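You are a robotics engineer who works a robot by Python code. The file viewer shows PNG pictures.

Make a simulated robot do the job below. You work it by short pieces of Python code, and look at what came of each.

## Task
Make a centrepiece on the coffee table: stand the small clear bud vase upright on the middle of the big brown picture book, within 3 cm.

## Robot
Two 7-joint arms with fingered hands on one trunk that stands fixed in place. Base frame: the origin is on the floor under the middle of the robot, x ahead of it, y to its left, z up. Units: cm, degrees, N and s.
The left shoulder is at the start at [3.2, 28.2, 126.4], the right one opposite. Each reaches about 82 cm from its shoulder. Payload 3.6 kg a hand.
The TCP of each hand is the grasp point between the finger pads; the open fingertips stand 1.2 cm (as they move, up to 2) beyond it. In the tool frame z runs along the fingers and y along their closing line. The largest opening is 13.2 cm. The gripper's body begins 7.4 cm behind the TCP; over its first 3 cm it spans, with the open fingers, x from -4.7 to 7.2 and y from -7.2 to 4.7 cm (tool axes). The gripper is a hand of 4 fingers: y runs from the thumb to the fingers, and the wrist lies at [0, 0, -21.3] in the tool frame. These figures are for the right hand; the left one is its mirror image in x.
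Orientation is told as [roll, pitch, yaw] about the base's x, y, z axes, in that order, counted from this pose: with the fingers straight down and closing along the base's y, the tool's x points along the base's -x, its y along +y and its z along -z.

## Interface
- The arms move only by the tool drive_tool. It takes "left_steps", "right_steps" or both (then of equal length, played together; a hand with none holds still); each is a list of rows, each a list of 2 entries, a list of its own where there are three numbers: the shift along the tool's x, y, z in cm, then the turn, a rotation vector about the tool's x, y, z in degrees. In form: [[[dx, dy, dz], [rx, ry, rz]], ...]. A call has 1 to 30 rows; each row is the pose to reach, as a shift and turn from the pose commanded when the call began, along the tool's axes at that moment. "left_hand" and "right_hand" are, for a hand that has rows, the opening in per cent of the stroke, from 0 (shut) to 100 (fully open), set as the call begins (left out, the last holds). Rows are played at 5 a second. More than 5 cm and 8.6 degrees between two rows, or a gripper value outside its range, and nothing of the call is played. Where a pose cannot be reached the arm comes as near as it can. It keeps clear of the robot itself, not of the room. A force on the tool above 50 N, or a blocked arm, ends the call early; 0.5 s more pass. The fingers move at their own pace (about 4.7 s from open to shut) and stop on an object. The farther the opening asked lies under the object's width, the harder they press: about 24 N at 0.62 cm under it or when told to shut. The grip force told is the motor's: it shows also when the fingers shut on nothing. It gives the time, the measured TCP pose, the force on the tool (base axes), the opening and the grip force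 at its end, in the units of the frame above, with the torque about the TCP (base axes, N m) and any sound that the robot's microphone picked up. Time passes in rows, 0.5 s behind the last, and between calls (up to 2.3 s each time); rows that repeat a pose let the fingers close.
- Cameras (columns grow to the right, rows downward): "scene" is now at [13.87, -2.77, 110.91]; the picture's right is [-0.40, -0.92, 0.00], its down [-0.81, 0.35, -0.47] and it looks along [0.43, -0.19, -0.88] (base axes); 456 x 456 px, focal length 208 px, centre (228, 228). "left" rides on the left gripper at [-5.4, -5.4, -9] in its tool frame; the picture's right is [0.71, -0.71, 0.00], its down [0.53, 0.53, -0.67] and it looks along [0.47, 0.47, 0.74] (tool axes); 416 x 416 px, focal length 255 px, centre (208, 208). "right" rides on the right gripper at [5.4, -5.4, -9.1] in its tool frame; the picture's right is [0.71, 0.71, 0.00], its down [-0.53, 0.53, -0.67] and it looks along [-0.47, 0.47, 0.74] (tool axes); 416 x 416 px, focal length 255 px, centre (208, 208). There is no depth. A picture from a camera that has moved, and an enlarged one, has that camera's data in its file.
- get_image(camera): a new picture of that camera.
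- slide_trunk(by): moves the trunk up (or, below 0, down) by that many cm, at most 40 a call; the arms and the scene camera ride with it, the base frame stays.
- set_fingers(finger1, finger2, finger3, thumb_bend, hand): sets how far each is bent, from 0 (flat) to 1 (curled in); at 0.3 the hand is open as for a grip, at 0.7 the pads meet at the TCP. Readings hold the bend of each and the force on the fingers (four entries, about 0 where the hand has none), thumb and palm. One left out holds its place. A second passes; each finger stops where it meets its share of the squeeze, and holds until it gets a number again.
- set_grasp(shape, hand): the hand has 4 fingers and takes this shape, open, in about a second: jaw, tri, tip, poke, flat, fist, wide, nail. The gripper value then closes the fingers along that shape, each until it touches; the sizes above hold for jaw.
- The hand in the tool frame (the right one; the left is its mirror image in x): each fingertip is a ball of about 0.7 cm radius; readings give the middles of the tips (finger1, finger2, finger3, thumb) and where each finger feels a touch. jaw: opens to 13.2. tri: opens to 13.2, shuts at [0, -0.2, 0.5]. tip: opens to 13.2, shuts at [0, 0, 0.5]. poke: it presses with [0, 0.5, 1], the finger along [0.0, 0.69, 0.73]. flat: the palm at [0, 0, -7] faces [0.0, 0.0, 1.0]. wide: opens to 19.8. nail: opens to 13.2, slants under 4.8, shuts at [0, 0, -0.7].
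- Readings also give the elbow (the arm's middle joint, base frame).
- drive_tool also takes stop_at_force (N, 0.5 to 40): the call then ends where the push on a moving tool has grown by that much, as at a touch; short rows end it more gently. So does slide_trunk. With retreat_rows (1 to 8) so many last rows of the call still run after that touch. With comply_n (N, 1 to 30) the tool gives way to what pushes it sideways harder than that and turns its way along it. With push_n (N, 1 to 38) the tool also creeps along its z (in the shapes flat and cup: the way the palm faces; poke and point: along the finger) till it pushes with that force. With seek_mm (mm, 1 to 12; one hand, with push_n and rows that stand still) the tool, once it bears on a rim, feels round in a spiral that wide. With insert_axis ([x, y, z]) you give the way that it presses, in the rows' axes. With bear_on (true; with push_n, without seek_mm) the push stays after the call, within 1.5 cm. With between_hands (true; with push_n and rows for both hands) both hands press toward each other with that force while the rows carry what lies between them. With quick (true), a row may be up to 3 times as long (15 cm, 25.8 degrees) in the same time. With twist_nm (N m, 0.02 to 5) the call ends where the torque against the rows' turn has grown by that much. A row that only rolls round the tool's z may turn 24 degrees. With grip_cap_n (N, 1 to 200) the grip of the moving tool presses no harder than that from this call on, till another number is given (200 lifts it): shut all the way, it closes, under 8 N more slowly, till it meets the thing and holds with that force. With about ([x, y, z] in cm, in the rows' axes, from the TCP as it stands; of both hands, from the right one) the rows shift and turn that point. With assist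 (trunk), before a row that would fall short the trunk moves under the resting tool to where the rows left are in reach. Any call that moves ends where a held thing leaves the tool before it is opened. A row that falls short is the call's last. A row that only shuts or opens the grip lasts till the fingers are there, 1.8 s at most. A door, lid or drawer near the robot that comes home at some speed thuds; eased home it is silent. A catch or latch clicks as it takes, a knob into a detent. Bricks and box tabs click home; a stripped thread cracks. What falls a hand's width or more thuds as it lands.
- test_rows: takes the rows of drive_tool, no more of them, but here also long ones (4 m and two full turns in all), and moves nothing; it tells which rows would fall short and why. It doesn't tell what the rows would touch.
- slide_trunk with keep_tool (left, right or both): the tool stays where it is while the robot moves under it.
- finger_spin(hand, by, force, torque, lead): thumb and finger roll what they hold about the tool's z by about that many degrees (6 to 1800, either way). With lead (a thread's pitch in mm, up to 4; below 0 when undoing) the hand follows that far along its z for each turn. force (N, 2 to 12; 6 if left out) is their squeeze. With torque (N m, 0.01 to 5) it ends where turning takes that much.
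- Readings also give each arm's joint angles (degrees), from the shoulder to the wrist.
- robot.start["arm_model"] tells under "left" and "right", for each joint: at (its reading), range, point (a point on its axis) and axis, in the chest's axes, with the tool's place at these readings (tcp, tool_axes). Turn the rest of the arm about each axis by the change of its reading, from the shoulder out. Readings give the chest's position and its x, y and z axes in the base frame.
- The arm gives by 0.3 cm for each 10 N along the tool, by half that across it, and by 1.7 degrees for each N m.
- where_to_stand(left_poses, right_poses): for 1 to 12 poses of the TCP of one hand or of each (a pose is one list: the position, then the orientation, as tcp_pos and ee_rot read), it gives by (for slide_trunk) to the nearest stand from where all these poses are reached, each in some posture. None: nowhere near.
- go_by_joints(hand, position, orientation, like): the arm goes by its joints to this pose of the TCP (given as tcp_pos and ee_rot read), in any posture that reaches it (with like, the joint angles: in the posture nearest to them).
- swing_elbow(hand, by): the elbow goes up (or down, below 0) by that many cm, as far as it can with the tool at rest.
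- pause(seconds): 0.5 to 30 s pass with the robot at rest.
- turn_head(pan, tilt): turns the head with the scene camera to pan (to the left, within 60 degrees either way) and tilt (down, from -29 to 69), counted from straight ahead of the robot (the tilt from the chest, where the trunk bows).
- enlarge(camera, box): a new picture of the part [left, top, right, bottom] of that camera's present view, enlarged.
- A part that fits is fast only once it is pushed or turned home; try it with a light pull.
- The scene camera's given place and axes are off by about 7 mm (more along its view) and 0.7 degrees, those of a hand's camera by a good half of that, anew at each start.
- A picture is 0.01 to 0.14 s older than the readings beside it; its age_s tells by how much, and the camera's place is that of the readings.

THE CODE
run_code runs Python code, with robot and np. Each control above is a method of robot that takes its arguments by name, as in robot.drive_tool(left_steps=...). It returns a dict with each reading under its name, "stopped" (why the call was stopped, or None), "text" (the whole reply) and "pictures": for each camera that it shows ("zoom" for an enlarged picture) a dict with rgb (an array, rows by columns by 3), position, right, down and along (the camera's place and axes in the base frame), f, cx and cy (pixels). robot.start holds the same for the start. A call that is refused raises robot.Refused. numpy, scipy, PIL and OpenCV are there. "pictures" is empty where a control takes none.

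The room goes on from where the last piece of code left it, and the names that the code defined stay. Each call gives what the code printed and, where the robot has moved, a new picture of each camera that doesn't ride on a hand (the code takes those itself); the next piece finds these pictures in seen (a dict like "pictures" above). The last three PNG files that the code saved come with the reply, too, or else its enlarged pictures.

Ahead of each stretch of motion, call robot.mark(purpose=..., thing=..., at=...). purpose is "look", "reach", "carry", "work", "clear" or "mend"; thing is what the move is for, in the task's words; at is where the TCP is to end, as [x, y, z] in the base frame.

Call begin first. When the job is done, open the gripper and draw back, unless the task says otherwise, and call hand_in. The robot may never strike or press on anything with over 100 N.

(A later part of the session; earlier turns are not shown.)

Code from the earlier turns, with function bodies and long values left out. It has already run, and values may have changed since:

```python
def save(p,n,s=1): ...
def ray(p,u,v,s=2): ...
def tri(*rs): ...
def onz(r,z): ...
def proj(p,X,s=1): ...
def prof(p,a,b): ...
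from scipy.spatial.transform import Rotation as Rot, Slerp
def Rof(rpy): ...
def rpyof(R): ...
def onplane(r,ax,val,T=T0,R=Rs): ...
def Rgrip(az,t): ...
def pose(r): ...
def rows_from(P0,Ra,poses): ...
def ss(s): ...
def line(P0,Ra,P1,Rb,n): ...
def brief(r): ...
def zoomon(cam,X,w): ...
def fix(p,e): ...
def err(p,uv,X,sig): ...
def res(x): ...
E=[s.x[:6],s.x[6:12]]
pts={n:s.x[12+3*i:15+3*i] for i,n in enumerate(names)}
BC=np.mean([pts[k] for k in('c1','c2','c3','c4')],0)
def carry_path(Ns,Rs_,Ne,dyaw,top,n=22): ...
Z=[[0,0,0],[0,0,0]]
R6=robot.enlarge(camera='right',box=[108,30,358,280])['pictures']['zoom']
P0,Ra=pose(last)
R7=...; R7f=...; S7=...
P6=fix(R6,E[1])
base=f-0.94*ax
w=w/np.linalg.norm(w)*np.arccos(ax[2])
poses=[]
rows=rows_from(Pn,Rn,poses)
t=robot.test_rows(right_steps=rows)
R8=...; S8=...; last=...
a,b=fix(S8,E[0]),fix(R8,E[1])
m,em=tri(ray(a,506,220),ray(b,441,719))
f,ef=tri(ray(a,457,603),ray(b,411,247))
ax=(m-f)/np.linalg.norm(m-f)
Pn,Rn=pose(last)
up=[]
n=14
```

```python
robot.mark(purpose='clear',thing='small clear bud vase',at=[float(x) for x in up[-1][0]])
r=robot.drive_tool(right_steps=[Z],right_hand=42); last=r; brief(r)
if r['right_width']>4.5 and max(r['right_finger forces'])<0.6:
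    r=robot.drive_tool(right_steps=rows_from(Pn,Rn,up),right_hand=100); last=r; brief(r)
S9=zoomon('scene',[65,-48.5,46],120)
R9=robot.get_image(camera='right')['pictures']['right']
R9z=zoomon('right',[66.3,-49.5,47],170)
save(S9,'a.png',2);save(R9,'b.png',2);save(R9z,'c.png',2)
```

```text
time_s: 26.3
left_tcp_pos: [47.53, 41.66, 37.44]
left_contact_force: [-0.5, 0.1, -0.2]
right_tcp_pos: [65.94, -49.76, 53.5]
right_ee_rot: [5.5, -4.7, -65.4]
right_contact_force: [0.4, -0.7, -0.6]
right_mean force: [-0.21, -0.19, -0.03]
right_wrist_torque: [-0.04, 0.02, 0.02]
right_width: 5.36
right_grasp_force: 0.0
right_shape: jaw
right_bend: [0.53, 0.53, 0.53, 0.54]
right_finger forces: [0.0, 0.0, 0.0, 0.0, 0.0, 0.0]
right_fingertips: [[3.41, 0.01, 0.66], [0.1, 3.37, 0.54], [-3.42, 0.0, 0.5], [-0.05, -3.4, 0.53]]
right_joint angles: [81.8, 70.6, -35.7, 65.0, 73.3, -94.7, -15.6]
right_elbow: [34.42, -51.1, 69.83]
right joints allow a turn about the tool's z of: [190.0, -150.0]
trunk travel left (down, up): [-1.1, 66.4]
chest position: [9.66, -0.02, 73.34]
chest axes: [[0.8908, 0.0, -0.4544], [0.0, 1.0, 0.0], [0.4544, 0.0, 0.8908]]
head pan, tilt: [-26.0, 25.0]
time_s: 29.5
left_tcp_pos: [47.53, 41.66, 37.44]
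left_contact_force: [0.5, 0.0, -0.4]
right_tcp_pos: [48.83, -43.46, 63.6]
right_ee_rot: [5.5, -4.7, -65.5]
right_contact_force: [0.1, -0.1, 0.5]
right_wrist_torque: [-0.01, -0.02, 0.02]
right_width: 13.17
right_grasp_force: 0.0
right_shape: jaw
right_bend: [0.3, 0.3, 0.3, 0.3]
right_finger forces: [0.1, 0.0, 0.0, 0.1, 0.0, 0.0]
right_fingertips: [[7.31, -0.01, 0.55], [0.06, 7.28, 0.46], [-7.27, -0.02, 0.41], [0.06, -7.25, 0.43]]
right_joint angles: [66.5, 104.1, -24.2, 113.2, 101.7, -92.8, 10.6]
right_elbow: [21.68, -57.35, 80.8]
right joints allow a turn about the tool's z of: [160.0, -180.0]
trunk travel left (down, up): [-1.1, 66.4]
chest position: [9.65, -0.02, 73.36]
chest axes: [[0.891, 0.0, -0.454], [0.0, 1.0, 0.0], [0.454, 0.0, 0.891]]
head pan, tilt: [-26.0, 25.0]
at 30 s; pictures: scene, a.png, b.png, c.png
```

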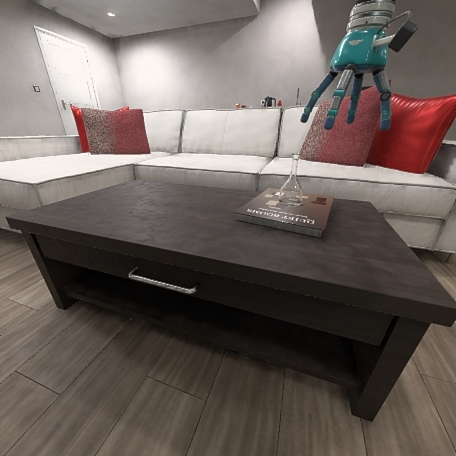

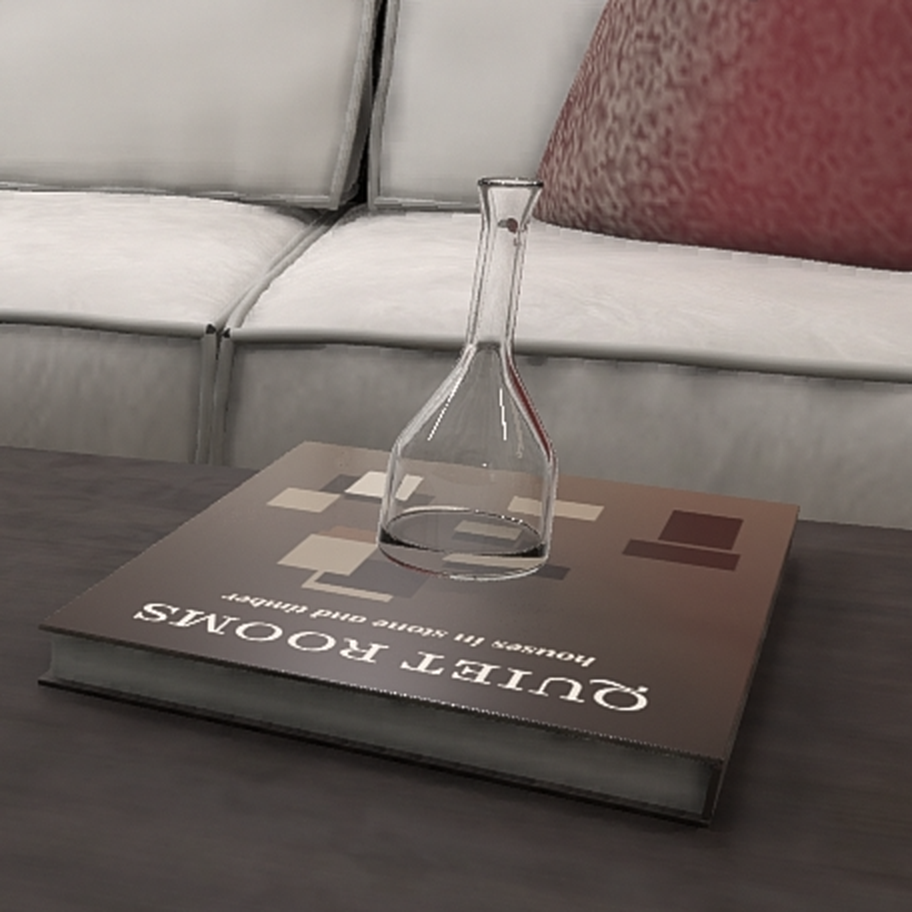

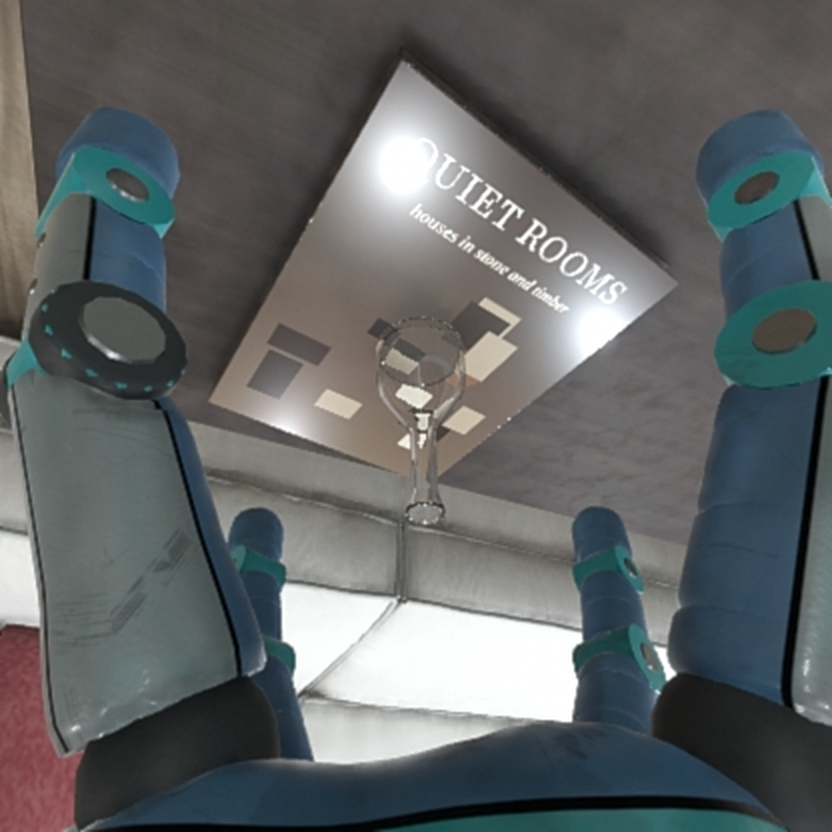

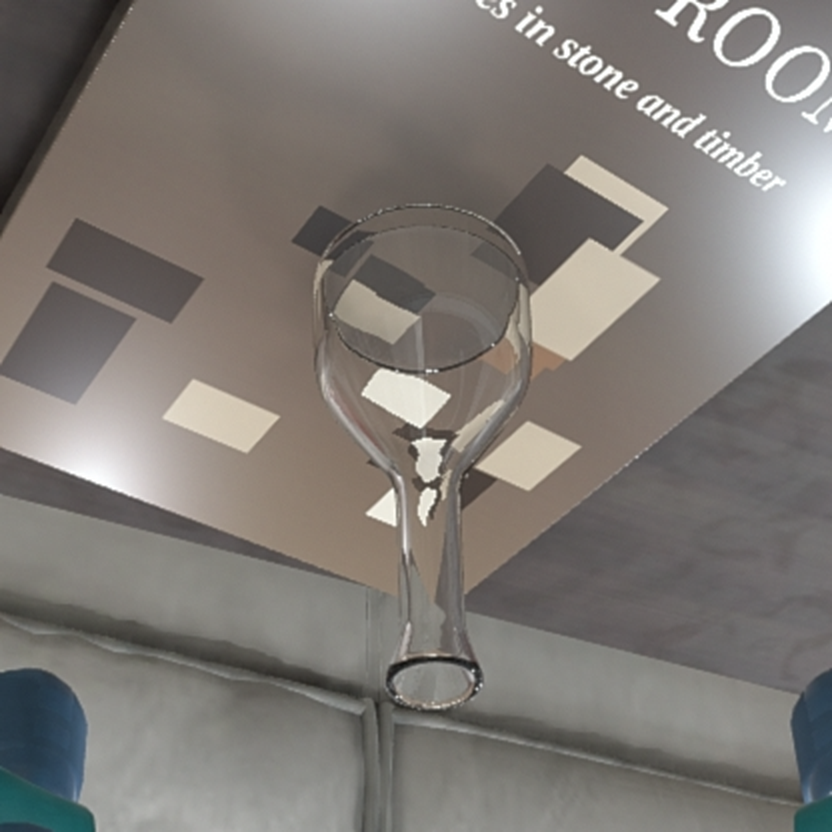

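```python
a,b,c=fix(S9,E[0]),fix(R9z,E[1]),fix(R9,E[1])
m,em=tri(ray(a,510,182),ray(b,434,683)); f,ef=tri(ray(a,463,532),ray(b,422,301))
c1=tri(ray(a,38,626),ray(c,678,283))[0]; c3=tri(ray(a,799,505),ray(c,208,401))[0]
print(m,f,c1,c3,(c1+c3)/2,'offset',np.linalg.norm((f-(c1+c3)/2)[:2]),'tilt',np.degrees(np.arccos((m-f)[2]/np.linalg.norm(m-f))))
```

```text
[ 66.24 -49.44  55.58] [ 66.12 -49.35  41.78] [ 67.15 -29.99  40.41] [ 65.38 -68.84  40.65] [ 66.26 -49.41  40.53] offset 0.1516700677926477 tilt 0.6035682089722454
at 30 s; pictures: none, as the robot has not moved
```

Request:
hand_in()

```text
Handed in.
```

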